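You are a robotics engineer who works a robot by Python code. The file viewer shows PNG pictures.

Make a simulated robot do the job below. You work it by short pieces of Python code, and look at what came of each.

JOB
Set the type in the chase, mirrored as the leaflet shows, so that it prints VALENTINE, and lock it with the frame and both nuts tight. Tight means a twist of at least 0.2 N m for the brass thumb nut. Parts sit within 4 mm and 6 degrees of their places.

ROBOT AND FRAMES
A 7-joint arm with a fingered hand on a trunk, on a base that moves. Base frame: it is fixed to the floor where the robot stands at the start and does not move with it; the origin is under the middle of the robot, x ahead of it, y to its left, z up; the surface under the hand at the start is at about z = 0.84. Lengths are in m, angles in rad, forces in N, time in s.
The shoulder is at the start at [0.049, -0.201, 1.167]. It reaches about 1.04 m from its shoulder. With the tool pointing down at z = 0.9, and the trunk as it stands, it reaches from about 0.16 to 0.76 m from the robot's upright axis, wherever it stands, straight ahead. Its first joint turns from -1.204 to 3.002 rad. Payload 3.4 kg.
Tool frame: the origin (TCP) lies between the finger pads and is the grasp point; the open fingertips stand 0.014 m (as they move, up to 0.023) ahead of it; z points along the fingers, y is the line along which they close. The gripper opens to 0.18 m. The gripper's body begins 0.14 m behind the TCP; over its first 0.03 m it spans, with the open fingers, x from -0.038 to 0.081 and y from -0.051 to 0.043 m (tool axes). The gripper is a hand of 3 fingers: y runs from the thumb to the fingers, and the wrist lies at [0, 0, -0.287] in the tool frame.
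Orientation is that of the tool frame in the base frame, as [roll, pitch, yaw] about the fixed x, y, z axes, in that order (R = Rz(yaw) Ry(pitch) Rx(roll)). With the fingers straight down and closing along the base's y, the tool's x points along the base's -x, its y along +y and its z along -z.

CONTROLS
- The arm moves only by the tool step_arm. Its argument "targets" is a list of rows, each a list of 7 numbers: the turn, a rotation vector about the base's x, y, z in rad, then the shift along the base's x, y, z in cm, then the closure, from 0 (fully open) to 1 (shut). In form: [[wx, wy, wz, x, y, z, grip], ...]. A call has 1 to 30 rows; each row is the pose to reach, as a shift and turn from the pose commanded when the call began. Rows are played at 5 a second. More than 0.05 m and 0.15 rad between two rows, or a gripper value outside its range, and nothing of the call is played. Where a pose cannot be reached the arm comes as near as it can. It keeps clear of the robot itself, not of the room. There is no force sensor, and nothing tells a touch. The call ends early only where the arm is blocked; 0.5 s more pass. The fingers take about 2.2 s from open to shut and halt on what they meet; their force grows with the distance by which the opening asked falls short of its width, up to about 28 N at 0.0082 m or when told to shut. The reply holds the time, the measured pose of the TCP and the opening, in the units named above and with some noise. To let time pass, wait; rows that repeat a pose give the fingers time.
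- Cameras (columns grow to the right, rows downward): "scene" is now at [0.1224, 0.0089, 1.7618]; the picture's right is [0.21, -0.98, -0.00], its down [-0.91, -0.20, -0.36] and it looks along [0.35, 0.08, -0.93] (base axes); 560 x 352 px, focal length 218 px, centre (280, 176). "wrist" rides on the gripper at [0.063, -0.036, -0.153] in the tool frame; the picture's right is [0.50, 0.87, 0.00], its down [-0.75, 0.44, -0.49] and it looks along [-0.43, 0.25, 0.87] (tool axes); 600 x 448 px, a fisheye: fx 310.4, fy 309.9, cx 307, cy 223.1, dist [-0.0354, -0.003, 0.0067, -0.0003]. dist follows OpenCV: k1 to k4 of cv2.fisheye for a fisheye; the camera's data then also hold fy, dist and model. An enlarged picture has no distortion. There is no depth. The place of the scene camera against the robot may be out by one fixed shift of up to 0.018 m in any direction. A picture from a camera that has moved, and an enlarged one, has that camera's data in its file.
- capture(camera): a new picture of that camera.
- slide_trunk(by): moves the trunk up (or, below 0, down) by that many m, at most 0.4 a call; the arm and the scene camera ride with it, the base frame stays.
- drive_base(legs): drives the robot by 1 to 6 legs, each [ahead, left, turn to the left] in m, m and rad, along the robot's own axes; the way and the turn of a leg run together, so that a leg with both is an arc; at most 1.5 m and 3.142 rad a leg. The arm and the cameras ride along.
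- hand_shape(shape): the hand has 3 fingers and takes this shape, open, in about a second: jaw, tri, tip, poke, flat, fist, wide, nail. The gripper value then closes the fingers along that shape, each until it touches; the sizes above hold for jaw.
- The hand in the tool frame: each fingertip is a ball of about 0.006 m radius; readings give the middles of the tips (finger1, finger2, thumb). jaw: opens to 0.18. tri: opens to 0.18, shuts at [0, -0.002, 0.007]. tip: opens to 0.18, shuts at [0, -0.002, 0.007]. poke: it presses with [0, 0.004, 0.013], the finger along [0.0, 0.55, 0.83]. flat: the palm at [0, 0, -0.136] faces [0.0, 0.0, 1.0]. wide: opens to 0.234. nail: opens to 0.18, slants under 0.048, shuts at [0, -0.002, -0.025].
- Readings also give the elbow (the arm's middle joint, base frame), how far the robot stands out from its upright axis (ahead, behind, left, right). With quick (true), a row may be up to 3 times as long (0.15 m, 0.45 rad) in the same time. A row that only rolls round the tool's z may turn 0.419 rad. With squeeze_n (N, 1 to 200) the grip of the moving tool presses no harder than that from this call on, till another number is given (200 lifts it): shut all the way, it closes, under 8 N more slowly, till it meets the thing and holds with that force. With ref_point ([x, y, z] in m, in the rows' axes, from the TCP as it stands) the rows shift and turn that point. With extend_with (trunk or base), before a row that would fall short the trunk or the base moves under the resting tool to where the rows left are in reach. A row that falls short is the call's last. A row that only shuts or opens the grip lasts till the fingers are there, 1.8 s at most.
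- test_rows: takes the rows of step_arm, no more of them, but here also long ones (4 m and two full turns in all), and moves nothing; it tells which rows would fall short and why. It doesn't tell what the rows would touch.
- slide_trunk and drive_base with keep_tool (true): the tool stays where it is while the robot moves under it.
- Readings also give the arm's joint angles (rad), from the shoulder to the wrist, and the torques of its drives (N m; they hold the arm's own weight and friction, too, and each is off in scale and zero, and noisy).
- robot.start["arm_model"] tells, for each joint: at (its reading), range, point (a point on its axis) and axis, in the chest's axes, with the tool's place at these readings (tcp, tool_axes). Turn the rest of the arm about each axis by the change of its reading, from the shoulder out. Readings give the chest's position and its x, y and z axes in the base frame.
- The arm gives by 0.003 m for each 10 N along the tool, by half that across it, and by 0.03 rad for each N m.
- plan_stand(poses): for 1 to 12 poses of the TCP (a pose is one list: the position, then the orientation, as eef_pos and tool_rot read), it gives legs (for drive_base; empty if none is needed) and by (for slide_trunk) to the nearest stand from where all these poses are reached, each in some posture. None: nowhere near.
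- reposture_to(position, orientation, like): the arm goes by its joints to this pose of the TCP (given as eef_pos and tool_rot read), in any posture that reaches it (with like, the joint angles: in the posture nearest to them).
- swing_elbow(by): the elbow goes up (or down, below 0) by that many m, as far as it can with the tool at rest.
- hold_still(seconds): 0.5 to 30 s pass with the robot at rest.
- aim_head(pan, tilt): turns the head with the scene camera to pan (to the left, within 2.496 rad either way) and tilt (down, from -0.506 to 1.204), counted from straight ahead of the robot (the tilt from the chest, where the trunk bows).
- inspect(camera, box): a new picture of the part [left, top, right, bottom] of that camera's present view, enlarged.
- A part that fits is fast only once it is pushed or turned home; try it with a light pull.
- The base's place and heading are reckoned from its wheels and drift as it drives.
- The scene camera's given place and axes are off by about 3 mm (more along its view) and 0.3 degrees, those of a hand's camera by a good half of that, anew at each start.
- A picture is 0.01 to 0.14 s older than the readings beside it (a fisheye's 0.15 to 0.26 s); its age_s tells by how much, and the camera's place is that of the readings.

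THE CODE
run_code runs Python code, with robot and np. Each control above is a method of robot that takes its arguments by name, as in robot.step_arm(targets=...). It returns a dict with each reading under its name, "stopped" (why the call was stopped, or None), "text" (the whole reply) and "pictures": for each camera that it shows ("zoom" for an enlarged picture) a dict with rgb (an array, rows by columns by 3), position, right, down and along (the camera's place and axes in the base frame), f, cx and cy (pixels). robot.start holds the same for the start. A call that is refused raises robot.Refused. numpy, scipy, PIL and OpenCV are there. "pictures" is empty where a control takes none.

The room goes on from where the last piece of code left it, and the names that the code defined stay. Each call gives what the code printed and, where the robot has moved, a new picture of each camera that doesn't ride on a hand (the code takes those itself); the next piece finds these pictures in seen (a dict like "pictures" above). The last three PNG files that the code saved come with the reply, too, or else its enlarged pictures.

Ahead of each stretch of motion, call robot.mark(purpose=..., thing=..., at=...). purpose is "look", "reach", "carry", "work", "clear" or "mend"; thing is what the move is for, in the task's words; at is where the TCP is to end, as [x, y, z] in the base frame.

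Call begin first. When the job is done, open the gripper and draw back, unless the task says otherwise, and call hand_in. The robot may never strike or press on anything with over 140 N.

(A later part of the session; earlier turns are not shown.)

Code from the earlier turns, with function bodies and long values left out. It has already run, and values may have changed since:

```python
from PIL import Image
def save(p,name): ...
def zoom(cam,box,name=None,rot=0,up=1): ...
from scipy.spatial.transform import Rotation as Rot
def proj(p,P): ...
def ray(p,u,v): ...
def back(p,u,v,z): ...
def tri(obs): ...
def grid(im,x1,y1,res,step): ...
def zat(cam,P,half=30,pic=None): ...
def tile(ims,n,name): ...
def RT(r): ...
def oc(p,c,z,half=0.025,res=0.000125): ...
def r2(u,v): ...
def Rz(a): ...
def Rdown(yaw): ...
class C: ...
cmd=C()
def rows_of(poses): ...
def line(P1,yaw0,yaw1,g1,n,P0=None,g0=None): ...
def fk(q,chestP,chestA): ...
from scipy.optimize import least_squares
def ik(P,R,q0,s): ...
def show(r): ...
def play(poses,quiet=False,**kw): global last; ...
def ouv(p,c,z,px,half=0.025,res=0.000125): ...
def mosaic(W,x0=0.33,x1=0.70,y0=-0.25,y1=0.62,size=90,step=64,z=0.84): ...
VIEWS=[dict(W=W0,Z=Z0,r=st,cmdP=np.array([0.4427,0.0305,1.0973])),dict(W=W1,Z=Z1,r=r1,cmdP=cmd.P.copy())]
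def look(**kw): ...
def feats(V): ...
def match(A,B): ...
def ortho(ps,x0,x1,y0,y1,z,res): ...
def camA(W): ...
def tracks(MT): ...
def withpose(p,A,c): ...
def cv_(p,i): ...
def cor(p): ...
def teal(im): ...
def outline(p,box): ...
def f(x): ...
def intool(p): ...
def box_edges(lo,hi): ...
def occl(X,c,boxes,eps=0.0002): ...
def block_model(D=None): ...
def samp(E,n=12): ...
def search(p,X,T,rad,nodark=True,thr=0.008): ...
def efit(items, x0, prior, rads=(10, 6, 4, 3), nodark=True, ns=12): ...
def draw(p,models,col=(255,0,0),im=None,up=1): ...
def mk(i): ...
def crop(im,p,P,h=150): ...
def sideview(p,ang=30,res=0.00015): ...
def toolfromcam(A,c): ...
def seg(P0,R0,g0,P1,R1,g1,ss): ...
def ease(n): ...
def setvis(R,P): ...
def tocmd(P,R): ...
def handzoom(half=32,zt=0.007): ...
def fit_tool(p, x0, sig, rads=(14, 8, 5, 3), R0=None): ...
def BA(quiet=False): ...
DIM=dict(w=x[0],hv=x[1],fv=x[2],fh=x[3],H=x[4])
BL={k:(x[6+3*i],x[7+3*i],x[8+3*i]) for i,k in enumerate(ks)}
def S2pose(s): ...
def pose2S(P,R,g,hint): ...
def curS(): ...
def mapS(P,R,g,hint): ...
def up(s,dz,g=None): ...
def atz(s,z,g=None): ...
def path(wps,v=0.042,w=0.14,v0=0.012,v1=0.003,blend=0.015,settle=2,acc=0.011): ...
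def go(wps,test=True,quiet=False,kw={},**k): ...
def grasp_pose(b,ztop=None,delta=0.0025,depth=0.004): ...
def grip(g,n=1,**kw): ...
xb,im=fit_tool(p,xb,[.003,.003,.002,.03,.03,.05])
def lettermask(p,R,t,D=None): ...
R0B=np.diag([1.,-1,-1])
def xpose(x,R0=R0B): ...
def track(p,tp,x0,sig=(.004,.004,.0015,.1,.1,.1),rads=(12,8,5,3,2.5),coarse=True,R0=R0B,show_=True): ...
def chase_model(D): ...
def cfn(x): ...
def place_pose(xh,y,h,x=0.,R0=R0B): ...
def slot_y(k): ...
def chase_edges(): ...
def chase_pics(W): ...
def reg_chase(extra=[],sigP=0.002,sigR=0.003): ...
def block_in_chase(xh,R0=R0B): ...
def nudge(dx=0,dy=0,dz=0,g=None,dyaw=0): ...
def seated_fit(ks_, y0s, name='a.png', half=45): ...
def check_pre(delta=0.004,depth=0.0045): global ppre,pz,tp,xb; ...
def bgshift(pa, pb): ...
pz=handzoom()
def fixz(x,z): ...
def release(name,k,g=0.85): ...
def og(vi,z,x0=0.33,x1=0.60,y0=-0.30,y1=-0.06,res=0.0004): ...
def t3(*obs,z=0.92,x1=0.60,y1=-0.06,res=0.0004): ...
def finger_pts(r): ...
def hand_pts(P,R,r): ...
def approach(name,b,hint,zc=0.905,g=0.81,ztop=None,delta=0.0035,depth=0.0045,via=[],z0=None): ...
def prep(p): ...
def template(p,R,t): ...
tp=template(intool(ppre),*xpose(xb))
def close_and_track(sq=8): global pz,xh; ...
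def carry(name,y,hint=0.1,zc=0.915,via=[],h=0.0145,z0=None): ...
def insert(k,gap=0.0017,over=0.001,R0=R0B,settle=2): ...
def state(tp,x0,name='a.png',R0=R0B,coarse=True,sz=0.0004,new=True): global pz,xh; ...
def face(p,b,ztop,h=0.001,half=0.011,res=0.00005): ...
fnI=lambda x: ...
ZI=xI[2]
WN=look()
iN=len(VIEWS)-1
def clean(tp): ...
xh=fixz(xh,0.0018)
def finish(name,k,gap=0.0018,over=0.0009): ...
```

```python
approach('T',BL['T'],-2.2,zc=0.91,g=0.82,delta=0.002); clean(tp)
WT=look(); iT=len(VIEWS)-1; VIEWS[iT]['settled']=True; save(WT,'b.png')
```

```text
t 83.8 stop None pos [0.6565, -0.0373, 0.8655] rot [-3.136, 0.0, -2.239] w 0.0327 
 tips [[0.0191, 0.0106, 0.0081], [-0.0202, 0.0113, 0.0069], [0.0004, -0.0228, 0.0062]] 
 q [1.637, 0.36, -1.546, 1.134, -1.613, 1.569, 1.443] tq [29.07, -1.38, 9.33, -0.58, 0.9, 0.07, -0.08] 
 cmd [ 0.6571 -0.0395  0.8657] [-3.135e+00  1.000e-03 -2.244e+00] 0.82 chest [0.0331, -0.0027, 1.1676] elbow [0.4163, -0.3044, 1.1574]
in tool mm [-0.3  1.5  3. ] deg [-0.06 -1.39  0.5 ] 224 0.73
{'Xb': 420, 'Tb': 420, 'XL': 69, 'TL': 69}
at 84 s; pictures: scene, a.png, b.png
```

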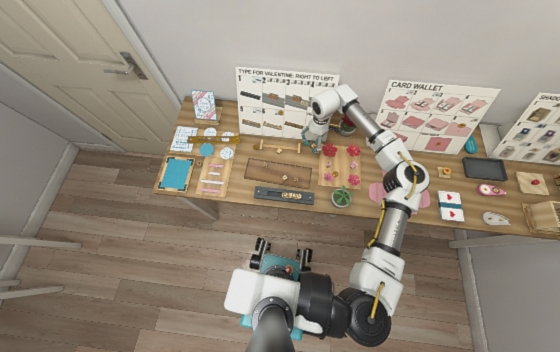

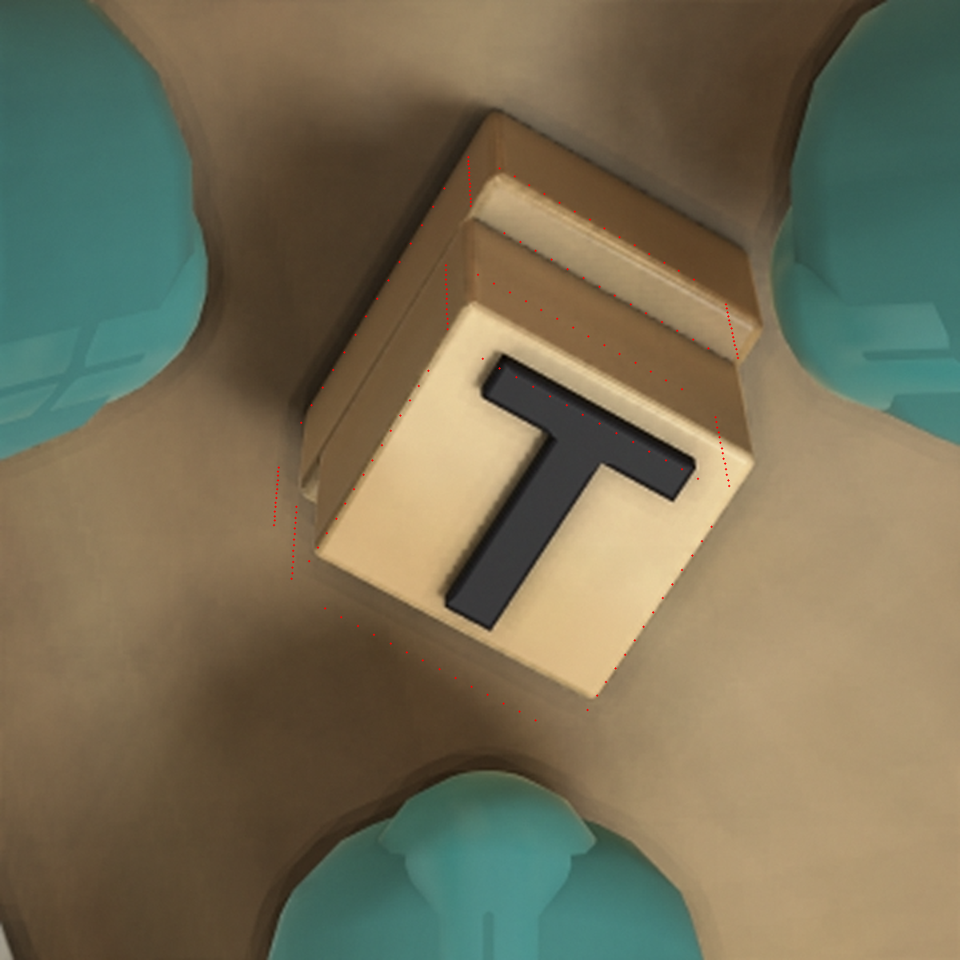

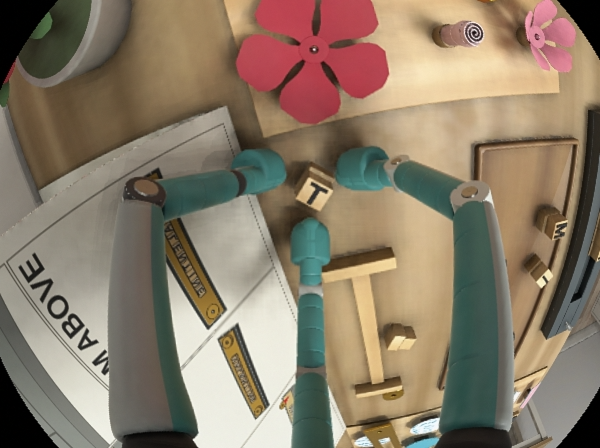

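```python
def fit_multi(p,x0,sig,R0=R0B,span=(-0.004,-0.002,0,0.002,0.004)):
    E,B=block_model(); q=intool(p); best=None
    fn=lambda x:(E,B,Rot.from_rotvec(x[3:]).as_matrix()@R0,x[:3])
    for dx in span:
        for dy in span[::2]:
            xs_=np.array(x0,float); xs_[0]+=dx; xs_[1]+=dy
            x=efit([(q,fn)],xs_,lambda x:(x-xs_)/np.array(sig),(16,8,4,3),ns=10); sc=efit.n/(0.3+efit.rms)
            if best is None or sc>best[0]: best=(sc,x)
    xs_=best[1].copy(); xs_[2:]=np.array(x0)[2:]
    x=efit([(q,fn)],best[1],lambda x:(x-xs_)/np.array(sig),(4,3),ns=24)
    print('in tool mm',(x[:3]*1000).round(2),'deg',np.degrees(x[3:]).round(2),efit.n,round(efit.rms,2))
    return x,draw(q,[fn(x)],up=1.6)
def check_pre(delta=0.002,depth=0.0045):
    global tp,xb,ppre
    ppre=handzoom(); xb,im=fit_multi(ppre,[0,delta,0.007-depth,0,0,0],[.003,.003,.0015,.005,.005,.05]); Image.fromarray(im).save('c.png')
    tp=template(intool(ppre),*xpose(xb)); clean(tp); print({k:len(v) for k,v in tp.items()})
check_pre()
def centre(delta=0.002,tol=0.0012):
    global xb
    e=np.array([xb[0],xb[1]-delta,0])
    if abs(e[0])>tol or abs(e[1])>0.002:
        s=curS(); s[:3]+=cmd.R@e; go([s],settle=0,quiet=True,test=False); xb=xb.copy(); xb[:3]-=e
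assert efit.n>280
centre(); close_and_track()
```

```text
in tool mm [2.11 1.41 2.71] deg [-0.05  0.05  0.3 ] 319 0.7
{'Xb': 420, 'Tb': 420, 'XL': 69, 'TL': 69}
t 86.5 stop None pos [0.6546, -0.0394, 0.8633] rot [-3.136, 0.0, -2.239] w 0.0121 
 tips [[0.0112, 0.0057, 0.0071], [-0.012, 0.0043, 0.0076], [0.0004, -0.0073, 0.0061]] 
 q [1.637, 0.365, -1.546, 1.14, -1.613, 1.569, 1.443] tq [29.61, -1.87, 9.29, -0.43, 0.93, 0.01, -0.07] 
 cmd [ 0.6562 -0.0415  0.8657] [-3.135e+00  1.000e-03 -2.244e+00] 1.0 chest [0.033, -0.0028, 1.1676] elbow [0.4192, -0.3077, 1.1584]
in tool mm [-0.08  5.25  1.38] deg [ 7.14 -1.02  0.22] foot [-0.46  2.53 23.09] n [66, 138] score 177 sd [0.04 0.03 0.11] [0.09 0.06 0.07]
at 87 s; pictures: scene, c.png, a.png
```

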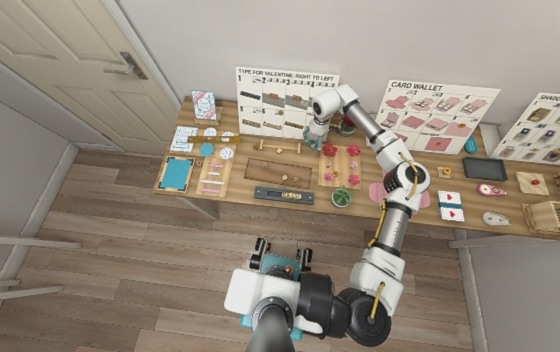

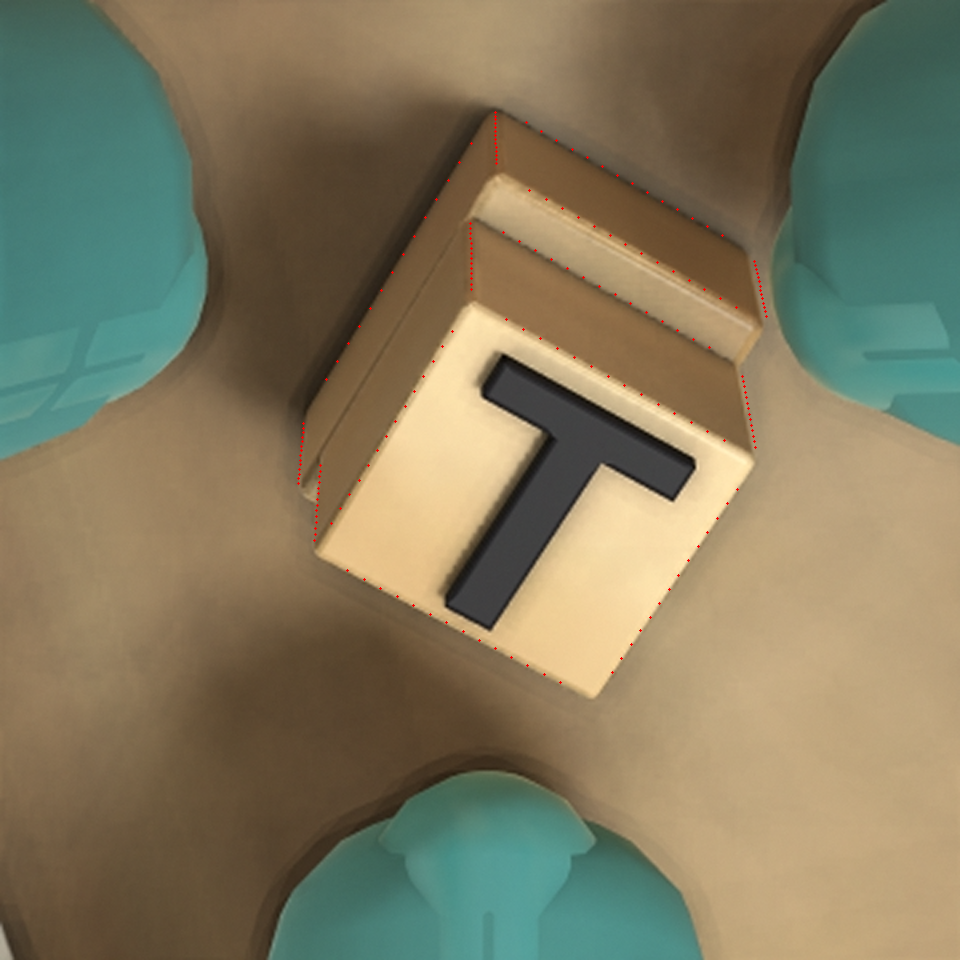

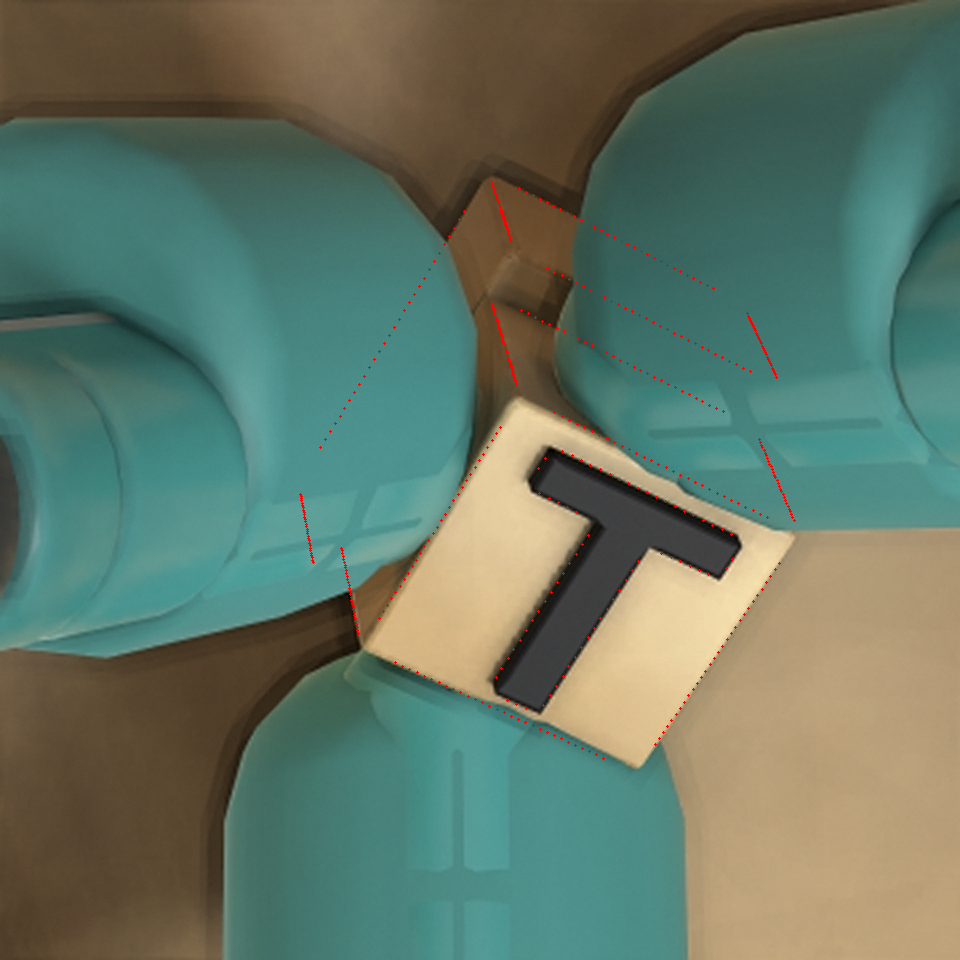

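```python
xh[3]-=0.015
carry('T',slot_y(5)+0.0038,zc=0.918)
state(tp,xh,sz=0.0004);
```

```text
t 91.8 stop None pos [0.3893, 0.0717, 0.8869] rot [3.034, -0.016, 0.101] w 0.0111 
 tips [[0.0112, 0.0057, 0.0071], [-0.0125, 0.0065, 0.0068], [0.0003, -0.0077, 0.0067]] 
 q [1.686, 0.208, -1.567, 1.838, -1.576, 1.681, -0.042] tq [23.73, -1.19, 9.85, -1.02, 0.96, 0.04, -0.04] 
 cmd [0.3895 0.0706 0.8863] [ 3.028 -0.023  0.099] 1.0 chest [0.0333, -0.0029, 1.1671] elbow [0.4353, -0.2485, 1.174]
in tool mm [ 0.42  4.96 -0.01] deg [ 4.37 -1.46 -1.52] foot [-0.16  3.31 21.8 ] n [66, 90] score 150 sd [0.06 0.05 0.17] [0.15 0.13 0.09]
chase reg: shift mm [-0.12  0.28  0.96] mrad [ 1.7 -4.1  0.2] 324 0.57
vis [0.3886 0.0707 0.8863] [ 3.0348 -0.0198  0.1005] cmd-vis mm [ 0.96 -0.04 -0.01] mrad [-6.8 -3.5 -1.2]
in chase: top [ 0.98 19.47 27.56] foot [ 0.84 18.79  5.69] deg [-1.77  0.4   1.89]
at 92 s; pictures: scene, a.png
```

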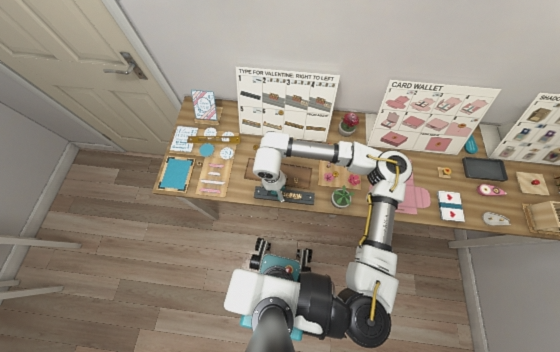

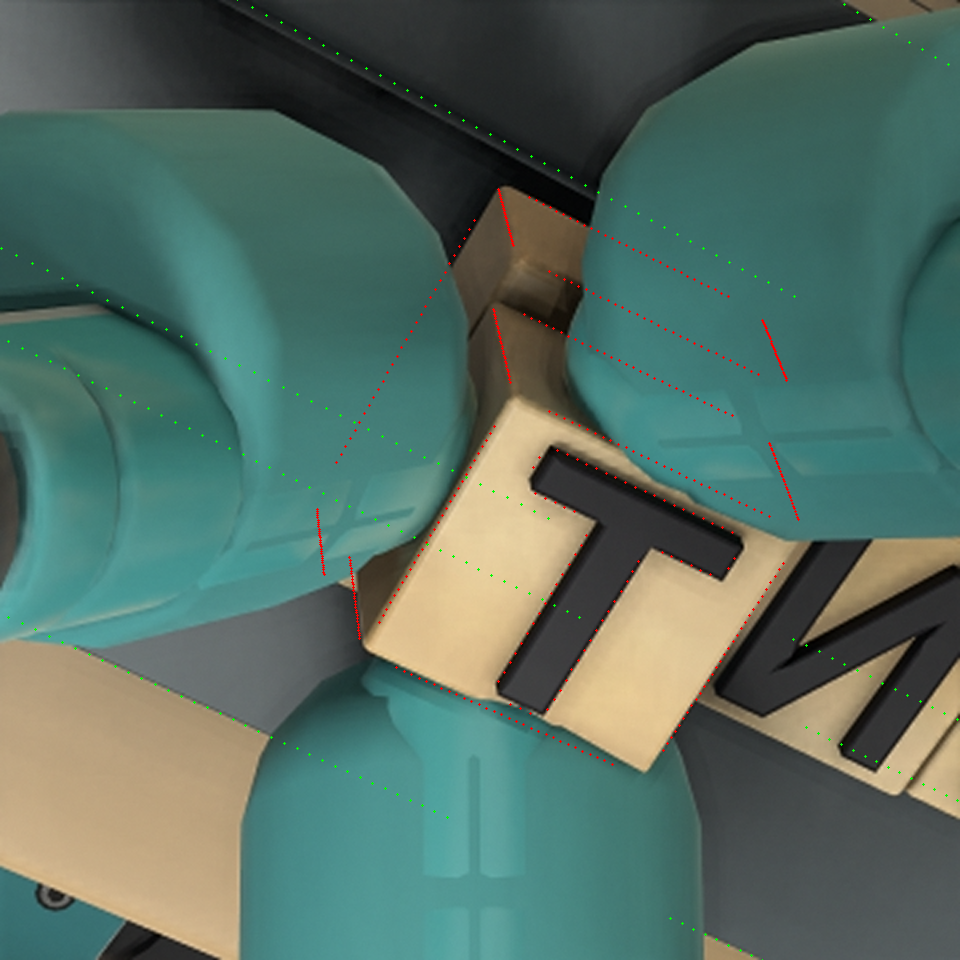

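```python
xh=fixz(xh,0.0014); block_in_chase(xh)
finish('T',5)
```

```text
in chase: top [ 0.45 18.93 26.18] foot [ 0.31 18.25  4.32] deg [-1.77  0.4   1.89]
t 93.5 stop None pos [0.3902, 0.0681, 0.8719] rot [3.064, -0.03, 0.067] w 0.0111 
 tips [[0.0112, 0.0057, 0.0071], [-0.0125, 0.0065, 0.0068], [0.0003, -0.0077, 0.0067]] 
 q [1.663, 0.239, -1.576, 1.871, -1.611, 1.646, -0.007] tq [23.2, -0.75, 8.97, -0.8, 0.8, 0.31, -0.08] 
 cmd [0.3897 0.0658 0.8723] [ 3.059 -0.03   0.066] 1.0 chest [0.0332, -0.0029, 1.1671] elbow [0.4289, -0.257, 1.1672]
in tool mm [-0.15  5.25  1.15] deg [ 4.77 -1.47 -1.59] foot [-0.74  3.43 22.95] n [66, 81] score 134 sd [0.06 0.04 0.15] [0.19 0.14 0.1 ]
chase reg: shift mm [-0.07 -0.35  0.97] mrad [ 0.3 -3.1 -0.3] 282 0.51
vis [0.3887 0.0663 0.8721] [ 3.0626 -0.0319  0.0664] cmd-vis mm [ 0.99 -0.44  0.18] mrad [-4.   2.1 -0.7]
in chase: top [-1.000e-02  1.468e+01  1.204e+01] foot [ 0.11 14.76 -9.84] deg [ 0.22 -0.3   0.05]
t 95.0 stop None pos [0.3904, 0.0677, 0.872] rot [3.064, -0.03, 0.066] w 0.0294 
 tips [[0.018, 0.0087, 0.0065], [-0.0213, 0.0126, 0.0072], [-0.0001, -0.0189, 0.0069]] 
 q [1.663, 0.241, -1.576, 1.871, -1.611, 1.646, -0.007] tq [23.92, -2.2, 9.1, -0.85, 0.9, 0.12, -0.09] 
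 cmd [0.3897 0.0658 0.8723] [ 3.059 -0.03   0.066] 0.85 chest [0.0332, -0.0029, 1.1671] elbow [0.4289, -0.257, 1.1672]
chase reg: shift mm [-0.02 -0.44  0.8 ] mrad [-1.3 -0.6  0.7] 319 0.46
vis [0.389  0.0658 0.8721] [ 3.0605 -0.0289  0.0669] cmd-vis mm [0.73 0.02 0.2 ] mrad [-1.8 -0.8 -1.2]
seated [ 0.24 14.89 11.8 ] [-1.19  0.46  0.69] 164 0.62
0.015049999999999994
at 95 s; pictures: scene, b.png, a.png
```

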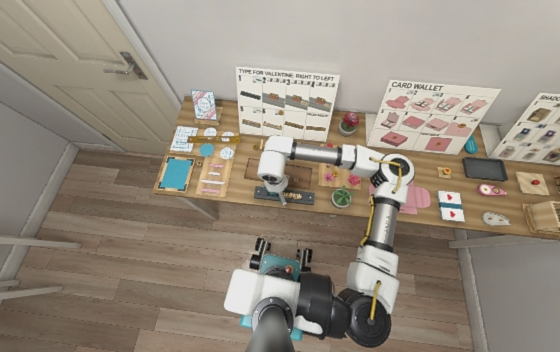

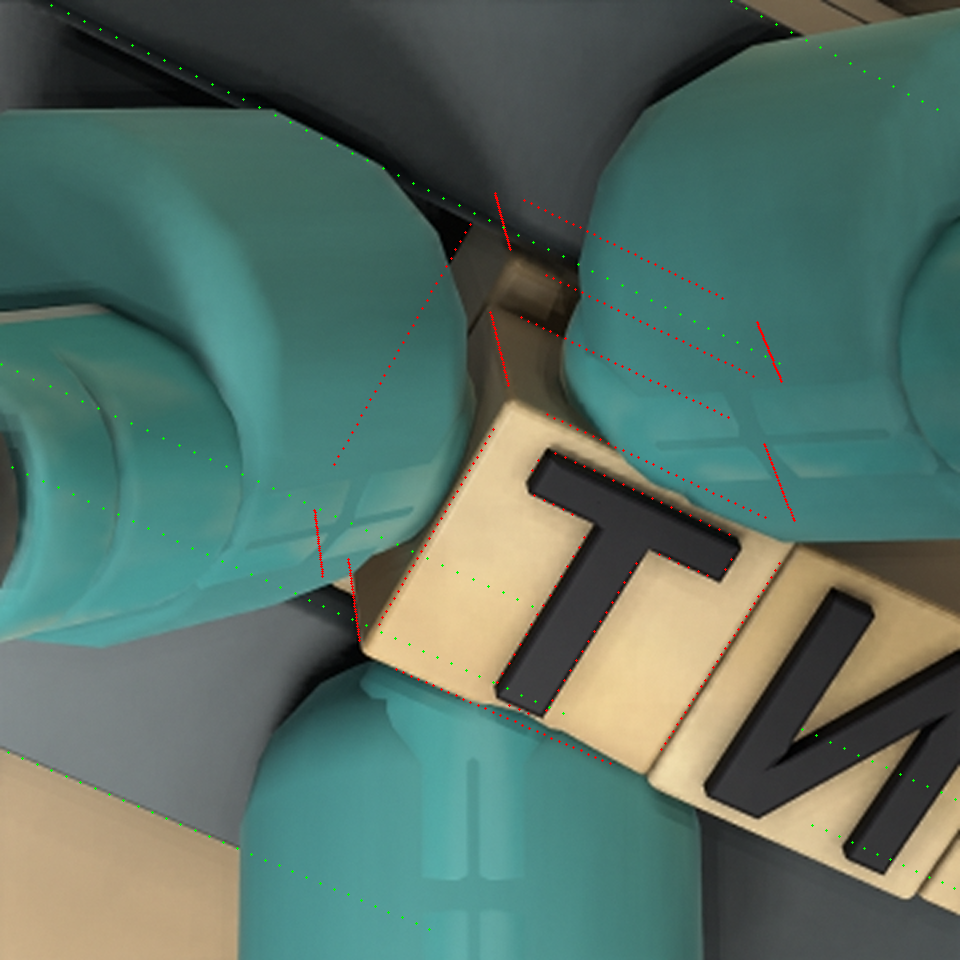

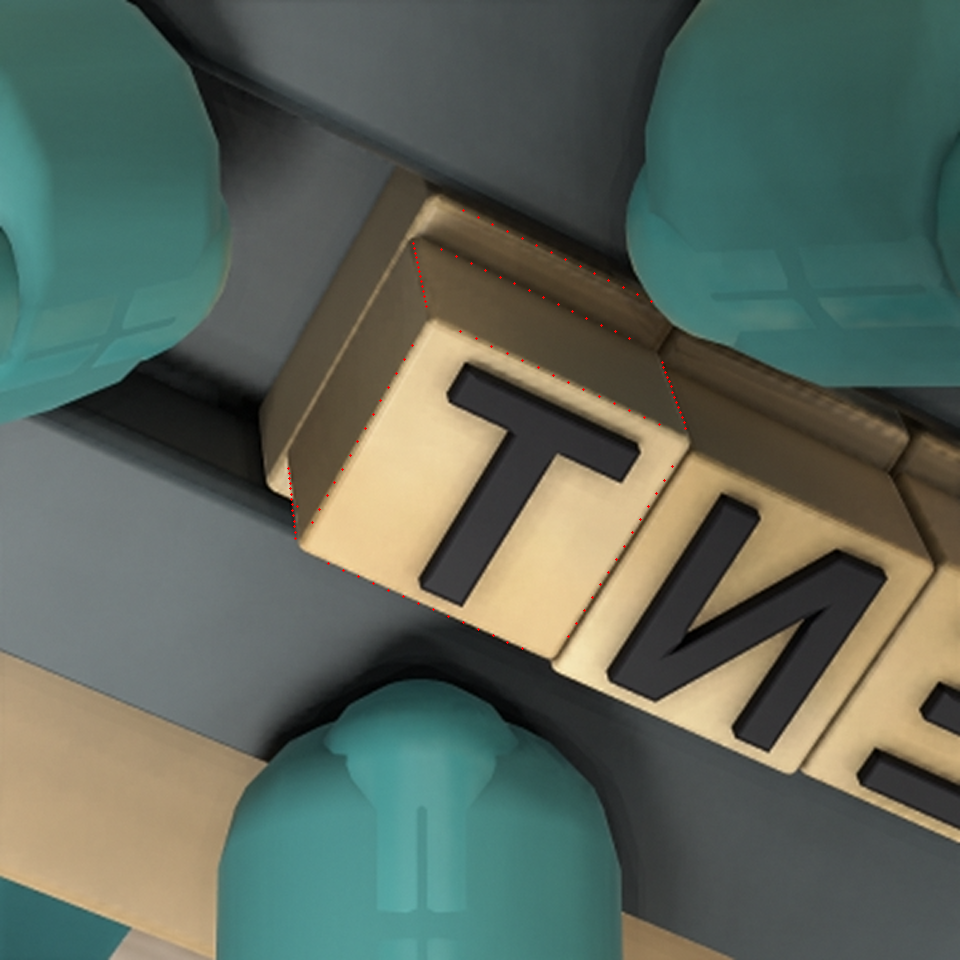

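```python
approach('I',BL['I'],-0.8,zc=0.905,g=0.82,delta=0.002,ztop=ZI)
assert efit.n>270 and abs(xb[0])<0.003 and abs(xb[1]-0.002)<0.003
centre(); close_and_track()
```

```text
t 98.1 stop None pos [0.4656, 0.0616, 0.8696] rot [-3.141, 0.0, -0.768] w 0.0317 
 tips [[0.0199, 0.0101, 0.0072], [-0.0195, 0.0109, 0.0071], [0.0003, -0.0229, 0.0073]] 
 q [1.634, 0.318, -1.555, 1.679, -1.606, 1.581, 0.559] tq [25.15, -1.26, 9.85, -0.67, 0.89, -0.02, -0.09] 
 cmd [0.47   0.0604 0.87  ] [ 3.141e+00 -2.000e-03 -7.660e-01] 0.82 chest [0.033, -0.0029, 1.1694] elbow [0.4231, -0.2912, 1.1573]
in tool mm [0.78 1.96 3.68] deg [ 0.11 -0.03 -0.6 ] 321 0.54
{'Xb': 420, 'Tb': 420, 'XL': 47, 'TL': 47}
t 99.7 stop None pos [0.4656, 0.0616, 0.8698] rot [-3.14, 0.0, -0.768] w 0.0106 
 tips [[0.0111, 0.0038, 0.0074], [-0.011, 0.0048, 0.0074], [-0.0007, -0.0061, 0.0044]] 
 q [1.634, 0.318, -1.553, 1.679, -1.604, 1.581, 0.559] tq [25.65, -2.04, 9.64, -0.53, 0.97, 0.02, -0.04] 
 cmd [0.47   0.0604 0.87  ] [ 3.141e+00 -2.000e-03 -7.660e-01] 1.0 chest [0.033, -0.0029, 1.1694] elbow [0.4231, -0.2912, 1.1573]
in tool mm [-0.97  7.23  2.85] deg [ 7.34 -0.52  0.38] foot [-1.16  4.43 24.55] n [42, 121] score 135 sd [0.07 0.05 0.18] [0.14 0.14 0.1 ]
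at 100 s; pictures: scene, c.png, a.png
```

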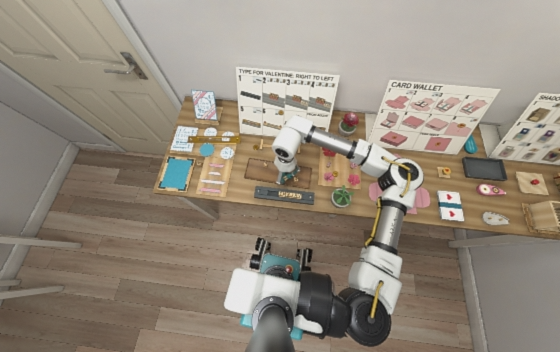

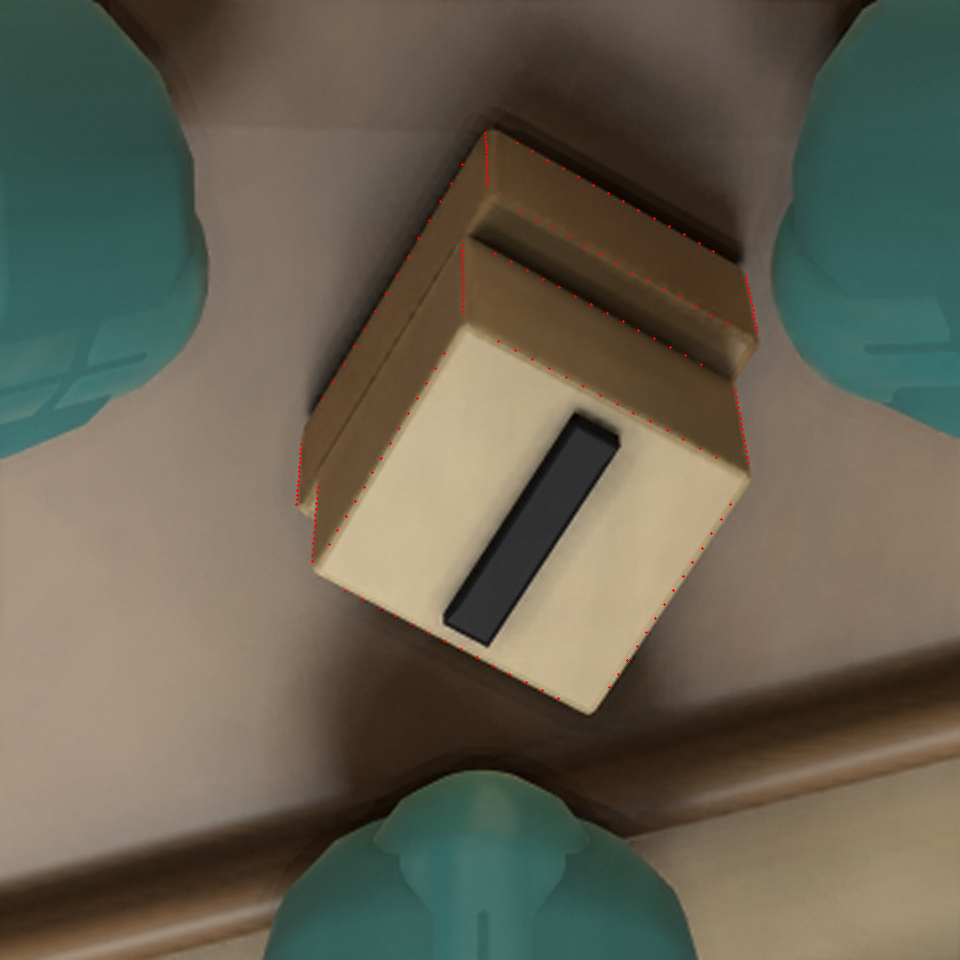

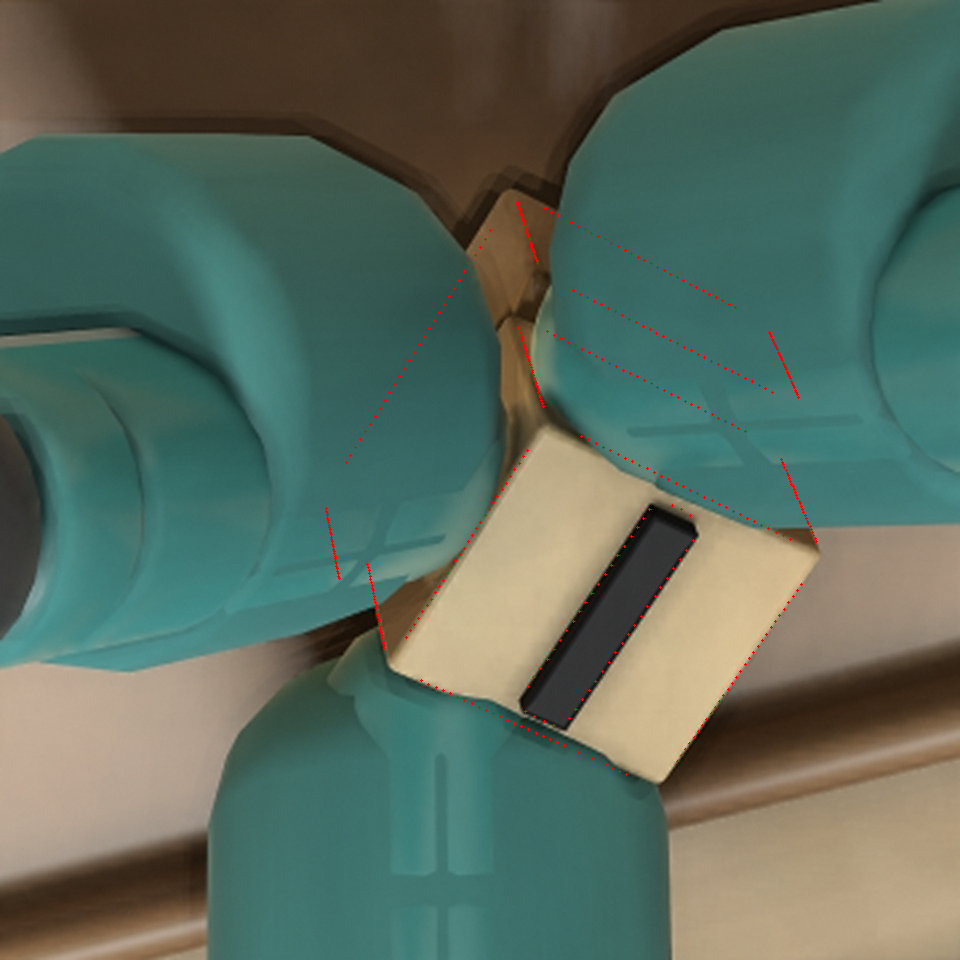

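```python
carry('I',slot_y(6)+0.004,zc=0.912)
state(tp,xh,sz=0.0004);
```

```text
t 102.8 stop None pos [0.3874, 0.0907, 0.8881] rot [3.015, -0.003, 0.095] w 0.0109 
 tips [[0.0105, 0.0058, 0.0077], [-0.0131, 0.0059, 0.0071], [-0.0004, -0.0056, 0.0066]] 
 q [1.681, 0.145, -1.571, 1.777, -1.567, 1.698, -0.035] tq [23.43, -1.32, 9.87, -0.93, 0.95, 0.11, -0.02] 
 cmd [0.388  0.0888 0.8874] [ 3.012 -0.009  0.098] 1.0 chest [0.0335, -0.0018, 1.1702] elbow [0.4354, -0.2254, 1.1746]
in tool mm [-1.46  7.78  2.38] deg [ 5.28 -2.51 -0.04] foot [-2.42  5.77 24.14] n [41, 85] score 96 sd [0.08 0.06 0.2 ] [0.19 0.19 0.12]
chase reg: shift mm [ 0.33 -0.25  0.13] mrad [ 1.3 -8.7  0.9] 328 0.55
vis [0.3863 0.0888 0.8874] [ 3.0147 -0.0113  0.0954] cmd-vis mm [ 1.68  0.1  -0.04] mrad [-3.3  1.6  2.9]
in chase: top [-1.48 34.57 26.74] foot [-2.19 33.81  4.89] deg [-2.    1.86  0.05]
at 103 s; pictures: scene, a.png
```

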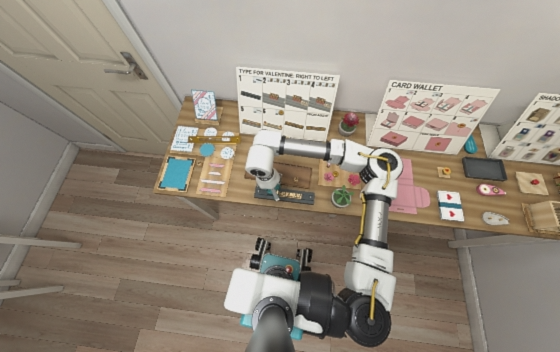

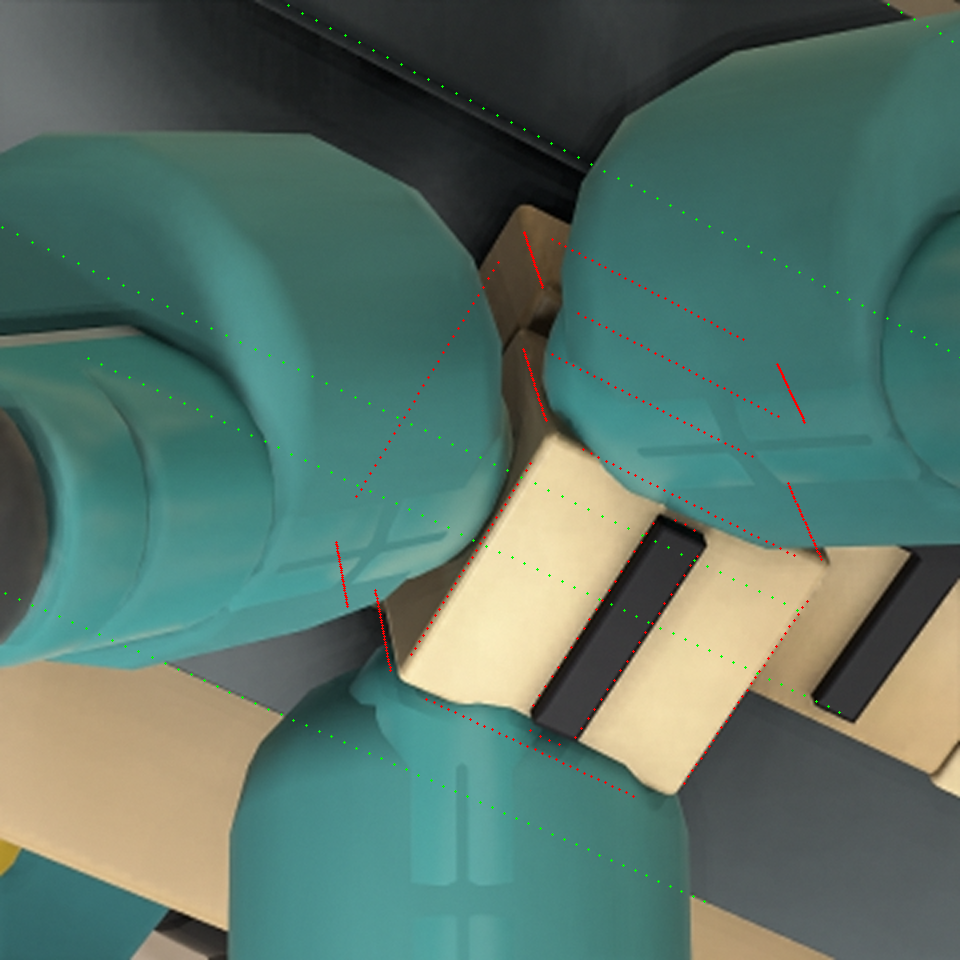

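```python
def corners_fit(p,pts,x0,z,sc=1.6):
    D=DIM; M=dict(tFL=[D['hv']/2,D['w']/2,0],tFR=[D['hv']/2,-D['w']/2,0],tNL=[-D['hv']/2,D['w']/2,0],tNR=[-D['hv']/2,-D['w']/2,0],fFL=[D['fv']/2,D['w']/2,-D['H']],sFL=[D['hv']/2,D['w']/2,-D['H']+D['fh']])
    q=intool(p); X=np.array([M[k] for k in pts]); U=(np.array(list(pts.values()))+.5)/sc-.5
    f=lambda x:np.r_[(proj(q,X@xpose(x)[0].T+x[:3])-U).ravel(),(x[2]-z)/0.0003]
    s=least_squares(f,x0,x_scale='jac'); print('corner fit',(s.x[:3]*1000).round(2),np.degrees(s.x[3:]).round(2),s.fun.round(1)); return s.x
x1=corners_fit(pz,dict(tFL=(555,430),tNL=(400,683),tNR=(678,798),tFR=(831,564),fFL=(524,201),sFL=(521,328)),xh,0.0026)
xh,im=track(pz,tp,x1,sig=(.0005,.0005,.0002,.02,.01,.03),rads=(4,3,2.5),coarse=False); Image.fromarray(im).save('a.png'); block_in_chase(xh); block_in_chase(x1);
```

```text
corner fit [-1.04  7.94  2.42] [ 6.87  0.11 -1.27] [-1.3  1.9  0.6 -1.3 -1.4 -0.1  1.5 -1.1 -0.7  1.   1.2 -0.6 -0.6]
in tool mm [-1.2   7.73  2.16] deg [ 6.05 -1.77 -0.26] foot [-1.88  5.42 23.9 ] n [40, 73] score 90 sd [0.1  0.06 0.19] [0.24 0.26 0.16]
in chase: top [-1.22 34.66 26.95] foot [-1.65 34.19  5.09] deg [-1.22  1.14  0.33]
in chase: top [-1.06 34.41 26.72] foot [-0.8  34.26  4.85] deg [-0.41 -0.67  1.45]
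at 103 s; pictures: a.png
```

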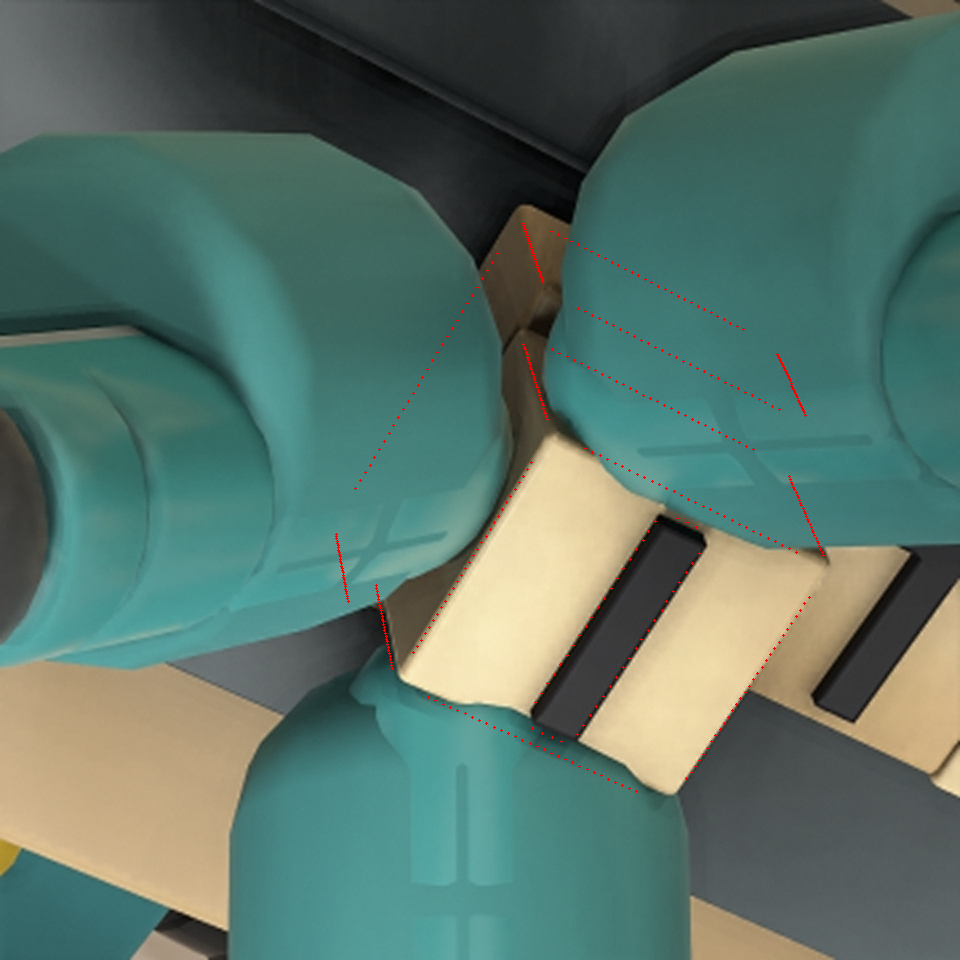

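```python
xh=x1.copy(); xh[5]=np.radians(-0.9); xh[4]=np.radians(-0.2); block_in_chase(xh)
finish('I',6)
```

```text
in chase: top [-1.06 34.41 26.72] foot [-0.91 34.26  4.85] deg [-0.41 -0.39  1.06]
t 104.9 stop None pos [0.3883, 0.0895, 0.8791] rot [3.027, -0.007, 0.08] w 0.0115 
 tips [[0.0082, 0.0023, 0.0045], [-0.0142, 0.0072, 0.0068], [0.0002, -0.0068, 0.0064]] 
 q [1.667, 0.161, -1.578, 1.782, -1.585, 1.681, -0.03] tq [18.64, -0.2, 3.9, -0.51, 0.19, 0.38, -0.1] 
 cmd [0.3896 0.0847 0.8727] [ 3.019e+00 -3.000e-03  8.000e-02] 1.0 chest [0.0308, -0.0016, 1.1704] elbow [0.4307, -0.2328, 1.1689]
in tool mm [-0.33  7.18  2.45] deg [ 5.89 -0.72 -0.74] foot [-0.61  4.94 24.21] n [21, 21] score 21 sd [0.11 0.06 0.18] [0.18 0.72 0.38]
chase reg: shift mm [0.49 0.51 0.61] mrad [  3.1 -10.6  -1.3] 323 0.57
vis [0.3882 0.0864 0.8786] [ 3.0265 -0.016   0.0787] cmd-vis mm [ 1.44 -1.66 -5.9 ] mrad [-8.9 12.8  0.9]
in chase: top [ 1.17 32.63 17.68] foot [ 1.22 32.36 -4.19] deg [-0.71 -0.15 -0.08]
NOT RELEASED
at 105 s; pictures: scene, b.png
```

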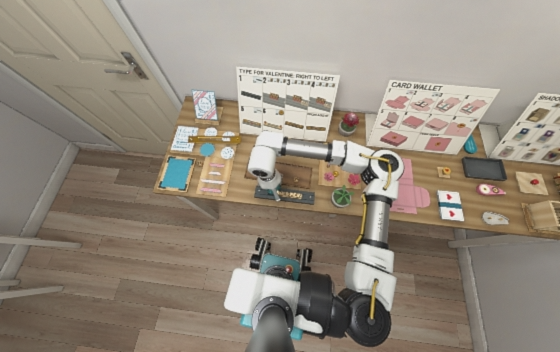

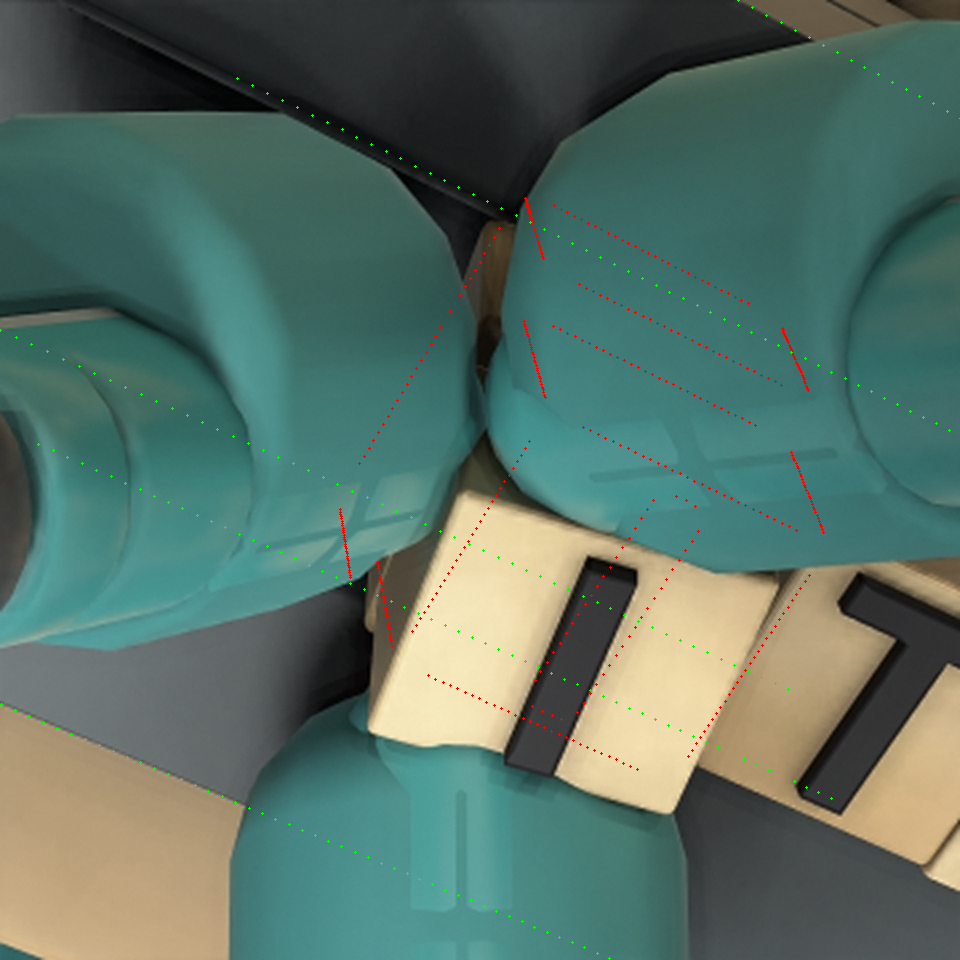

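```python
robot.mark(purpose='mend',thing='type I',at=[float(a) for a in cmd.P+[0,0.004,0.014]])
r=go([nudge(-1,3,7),nudge(-1.2,4.5,14.5)],v=0.005,v0=0.004,v1=0.001,blend=0.002,settle=3)
pz=handzoom(); Image.fromarray(np.array(pz['rgb']).astype(np.uint8)).resize((960,960),Image.LANCZOS).save('a.png'); reg_chase(); tile(reg_chase.ims,3,'b.png')
```

```text
t 106.9 stop None pos [0.3879, 0.0892, 0.8856] rot [3.023, 0.0, 0.081] w 0.0103 
 tips [[0.0098, 0.0051, 0.0078], [-0.0119, 0.0052, 0.0062], [0.0001, -0.0056, 0.006]] 
 q [1.677, 0.152, -1.567, 1.777, -1.567, 1.693, -0.026] tq [23.49, -2.16, 9.85, -1.52, 0.94, 0.12, -0.04] 
 cmd [0.388  0.0891 0.8872] [ 3.019e+00 -3.000e-03  8.000e-02] 1.0 chest [0.0311, -0.0027, 1.1699] elbow [0.4312, -0.2274, 1.1728]
chase reg: shift mm [0.52 0.06 1.11] mrad [ 0.7 -8.9 -0.1] 322 0.55
vis [0.3868 0.0884 0.8867] [ 3.0238 -0.0108  0.0795] cmd-vis mm [1.22 0.63 0.47] mrad [-5.8  7.7  0.1]
at 107 s; pictures: scene, a.png, b.png
```

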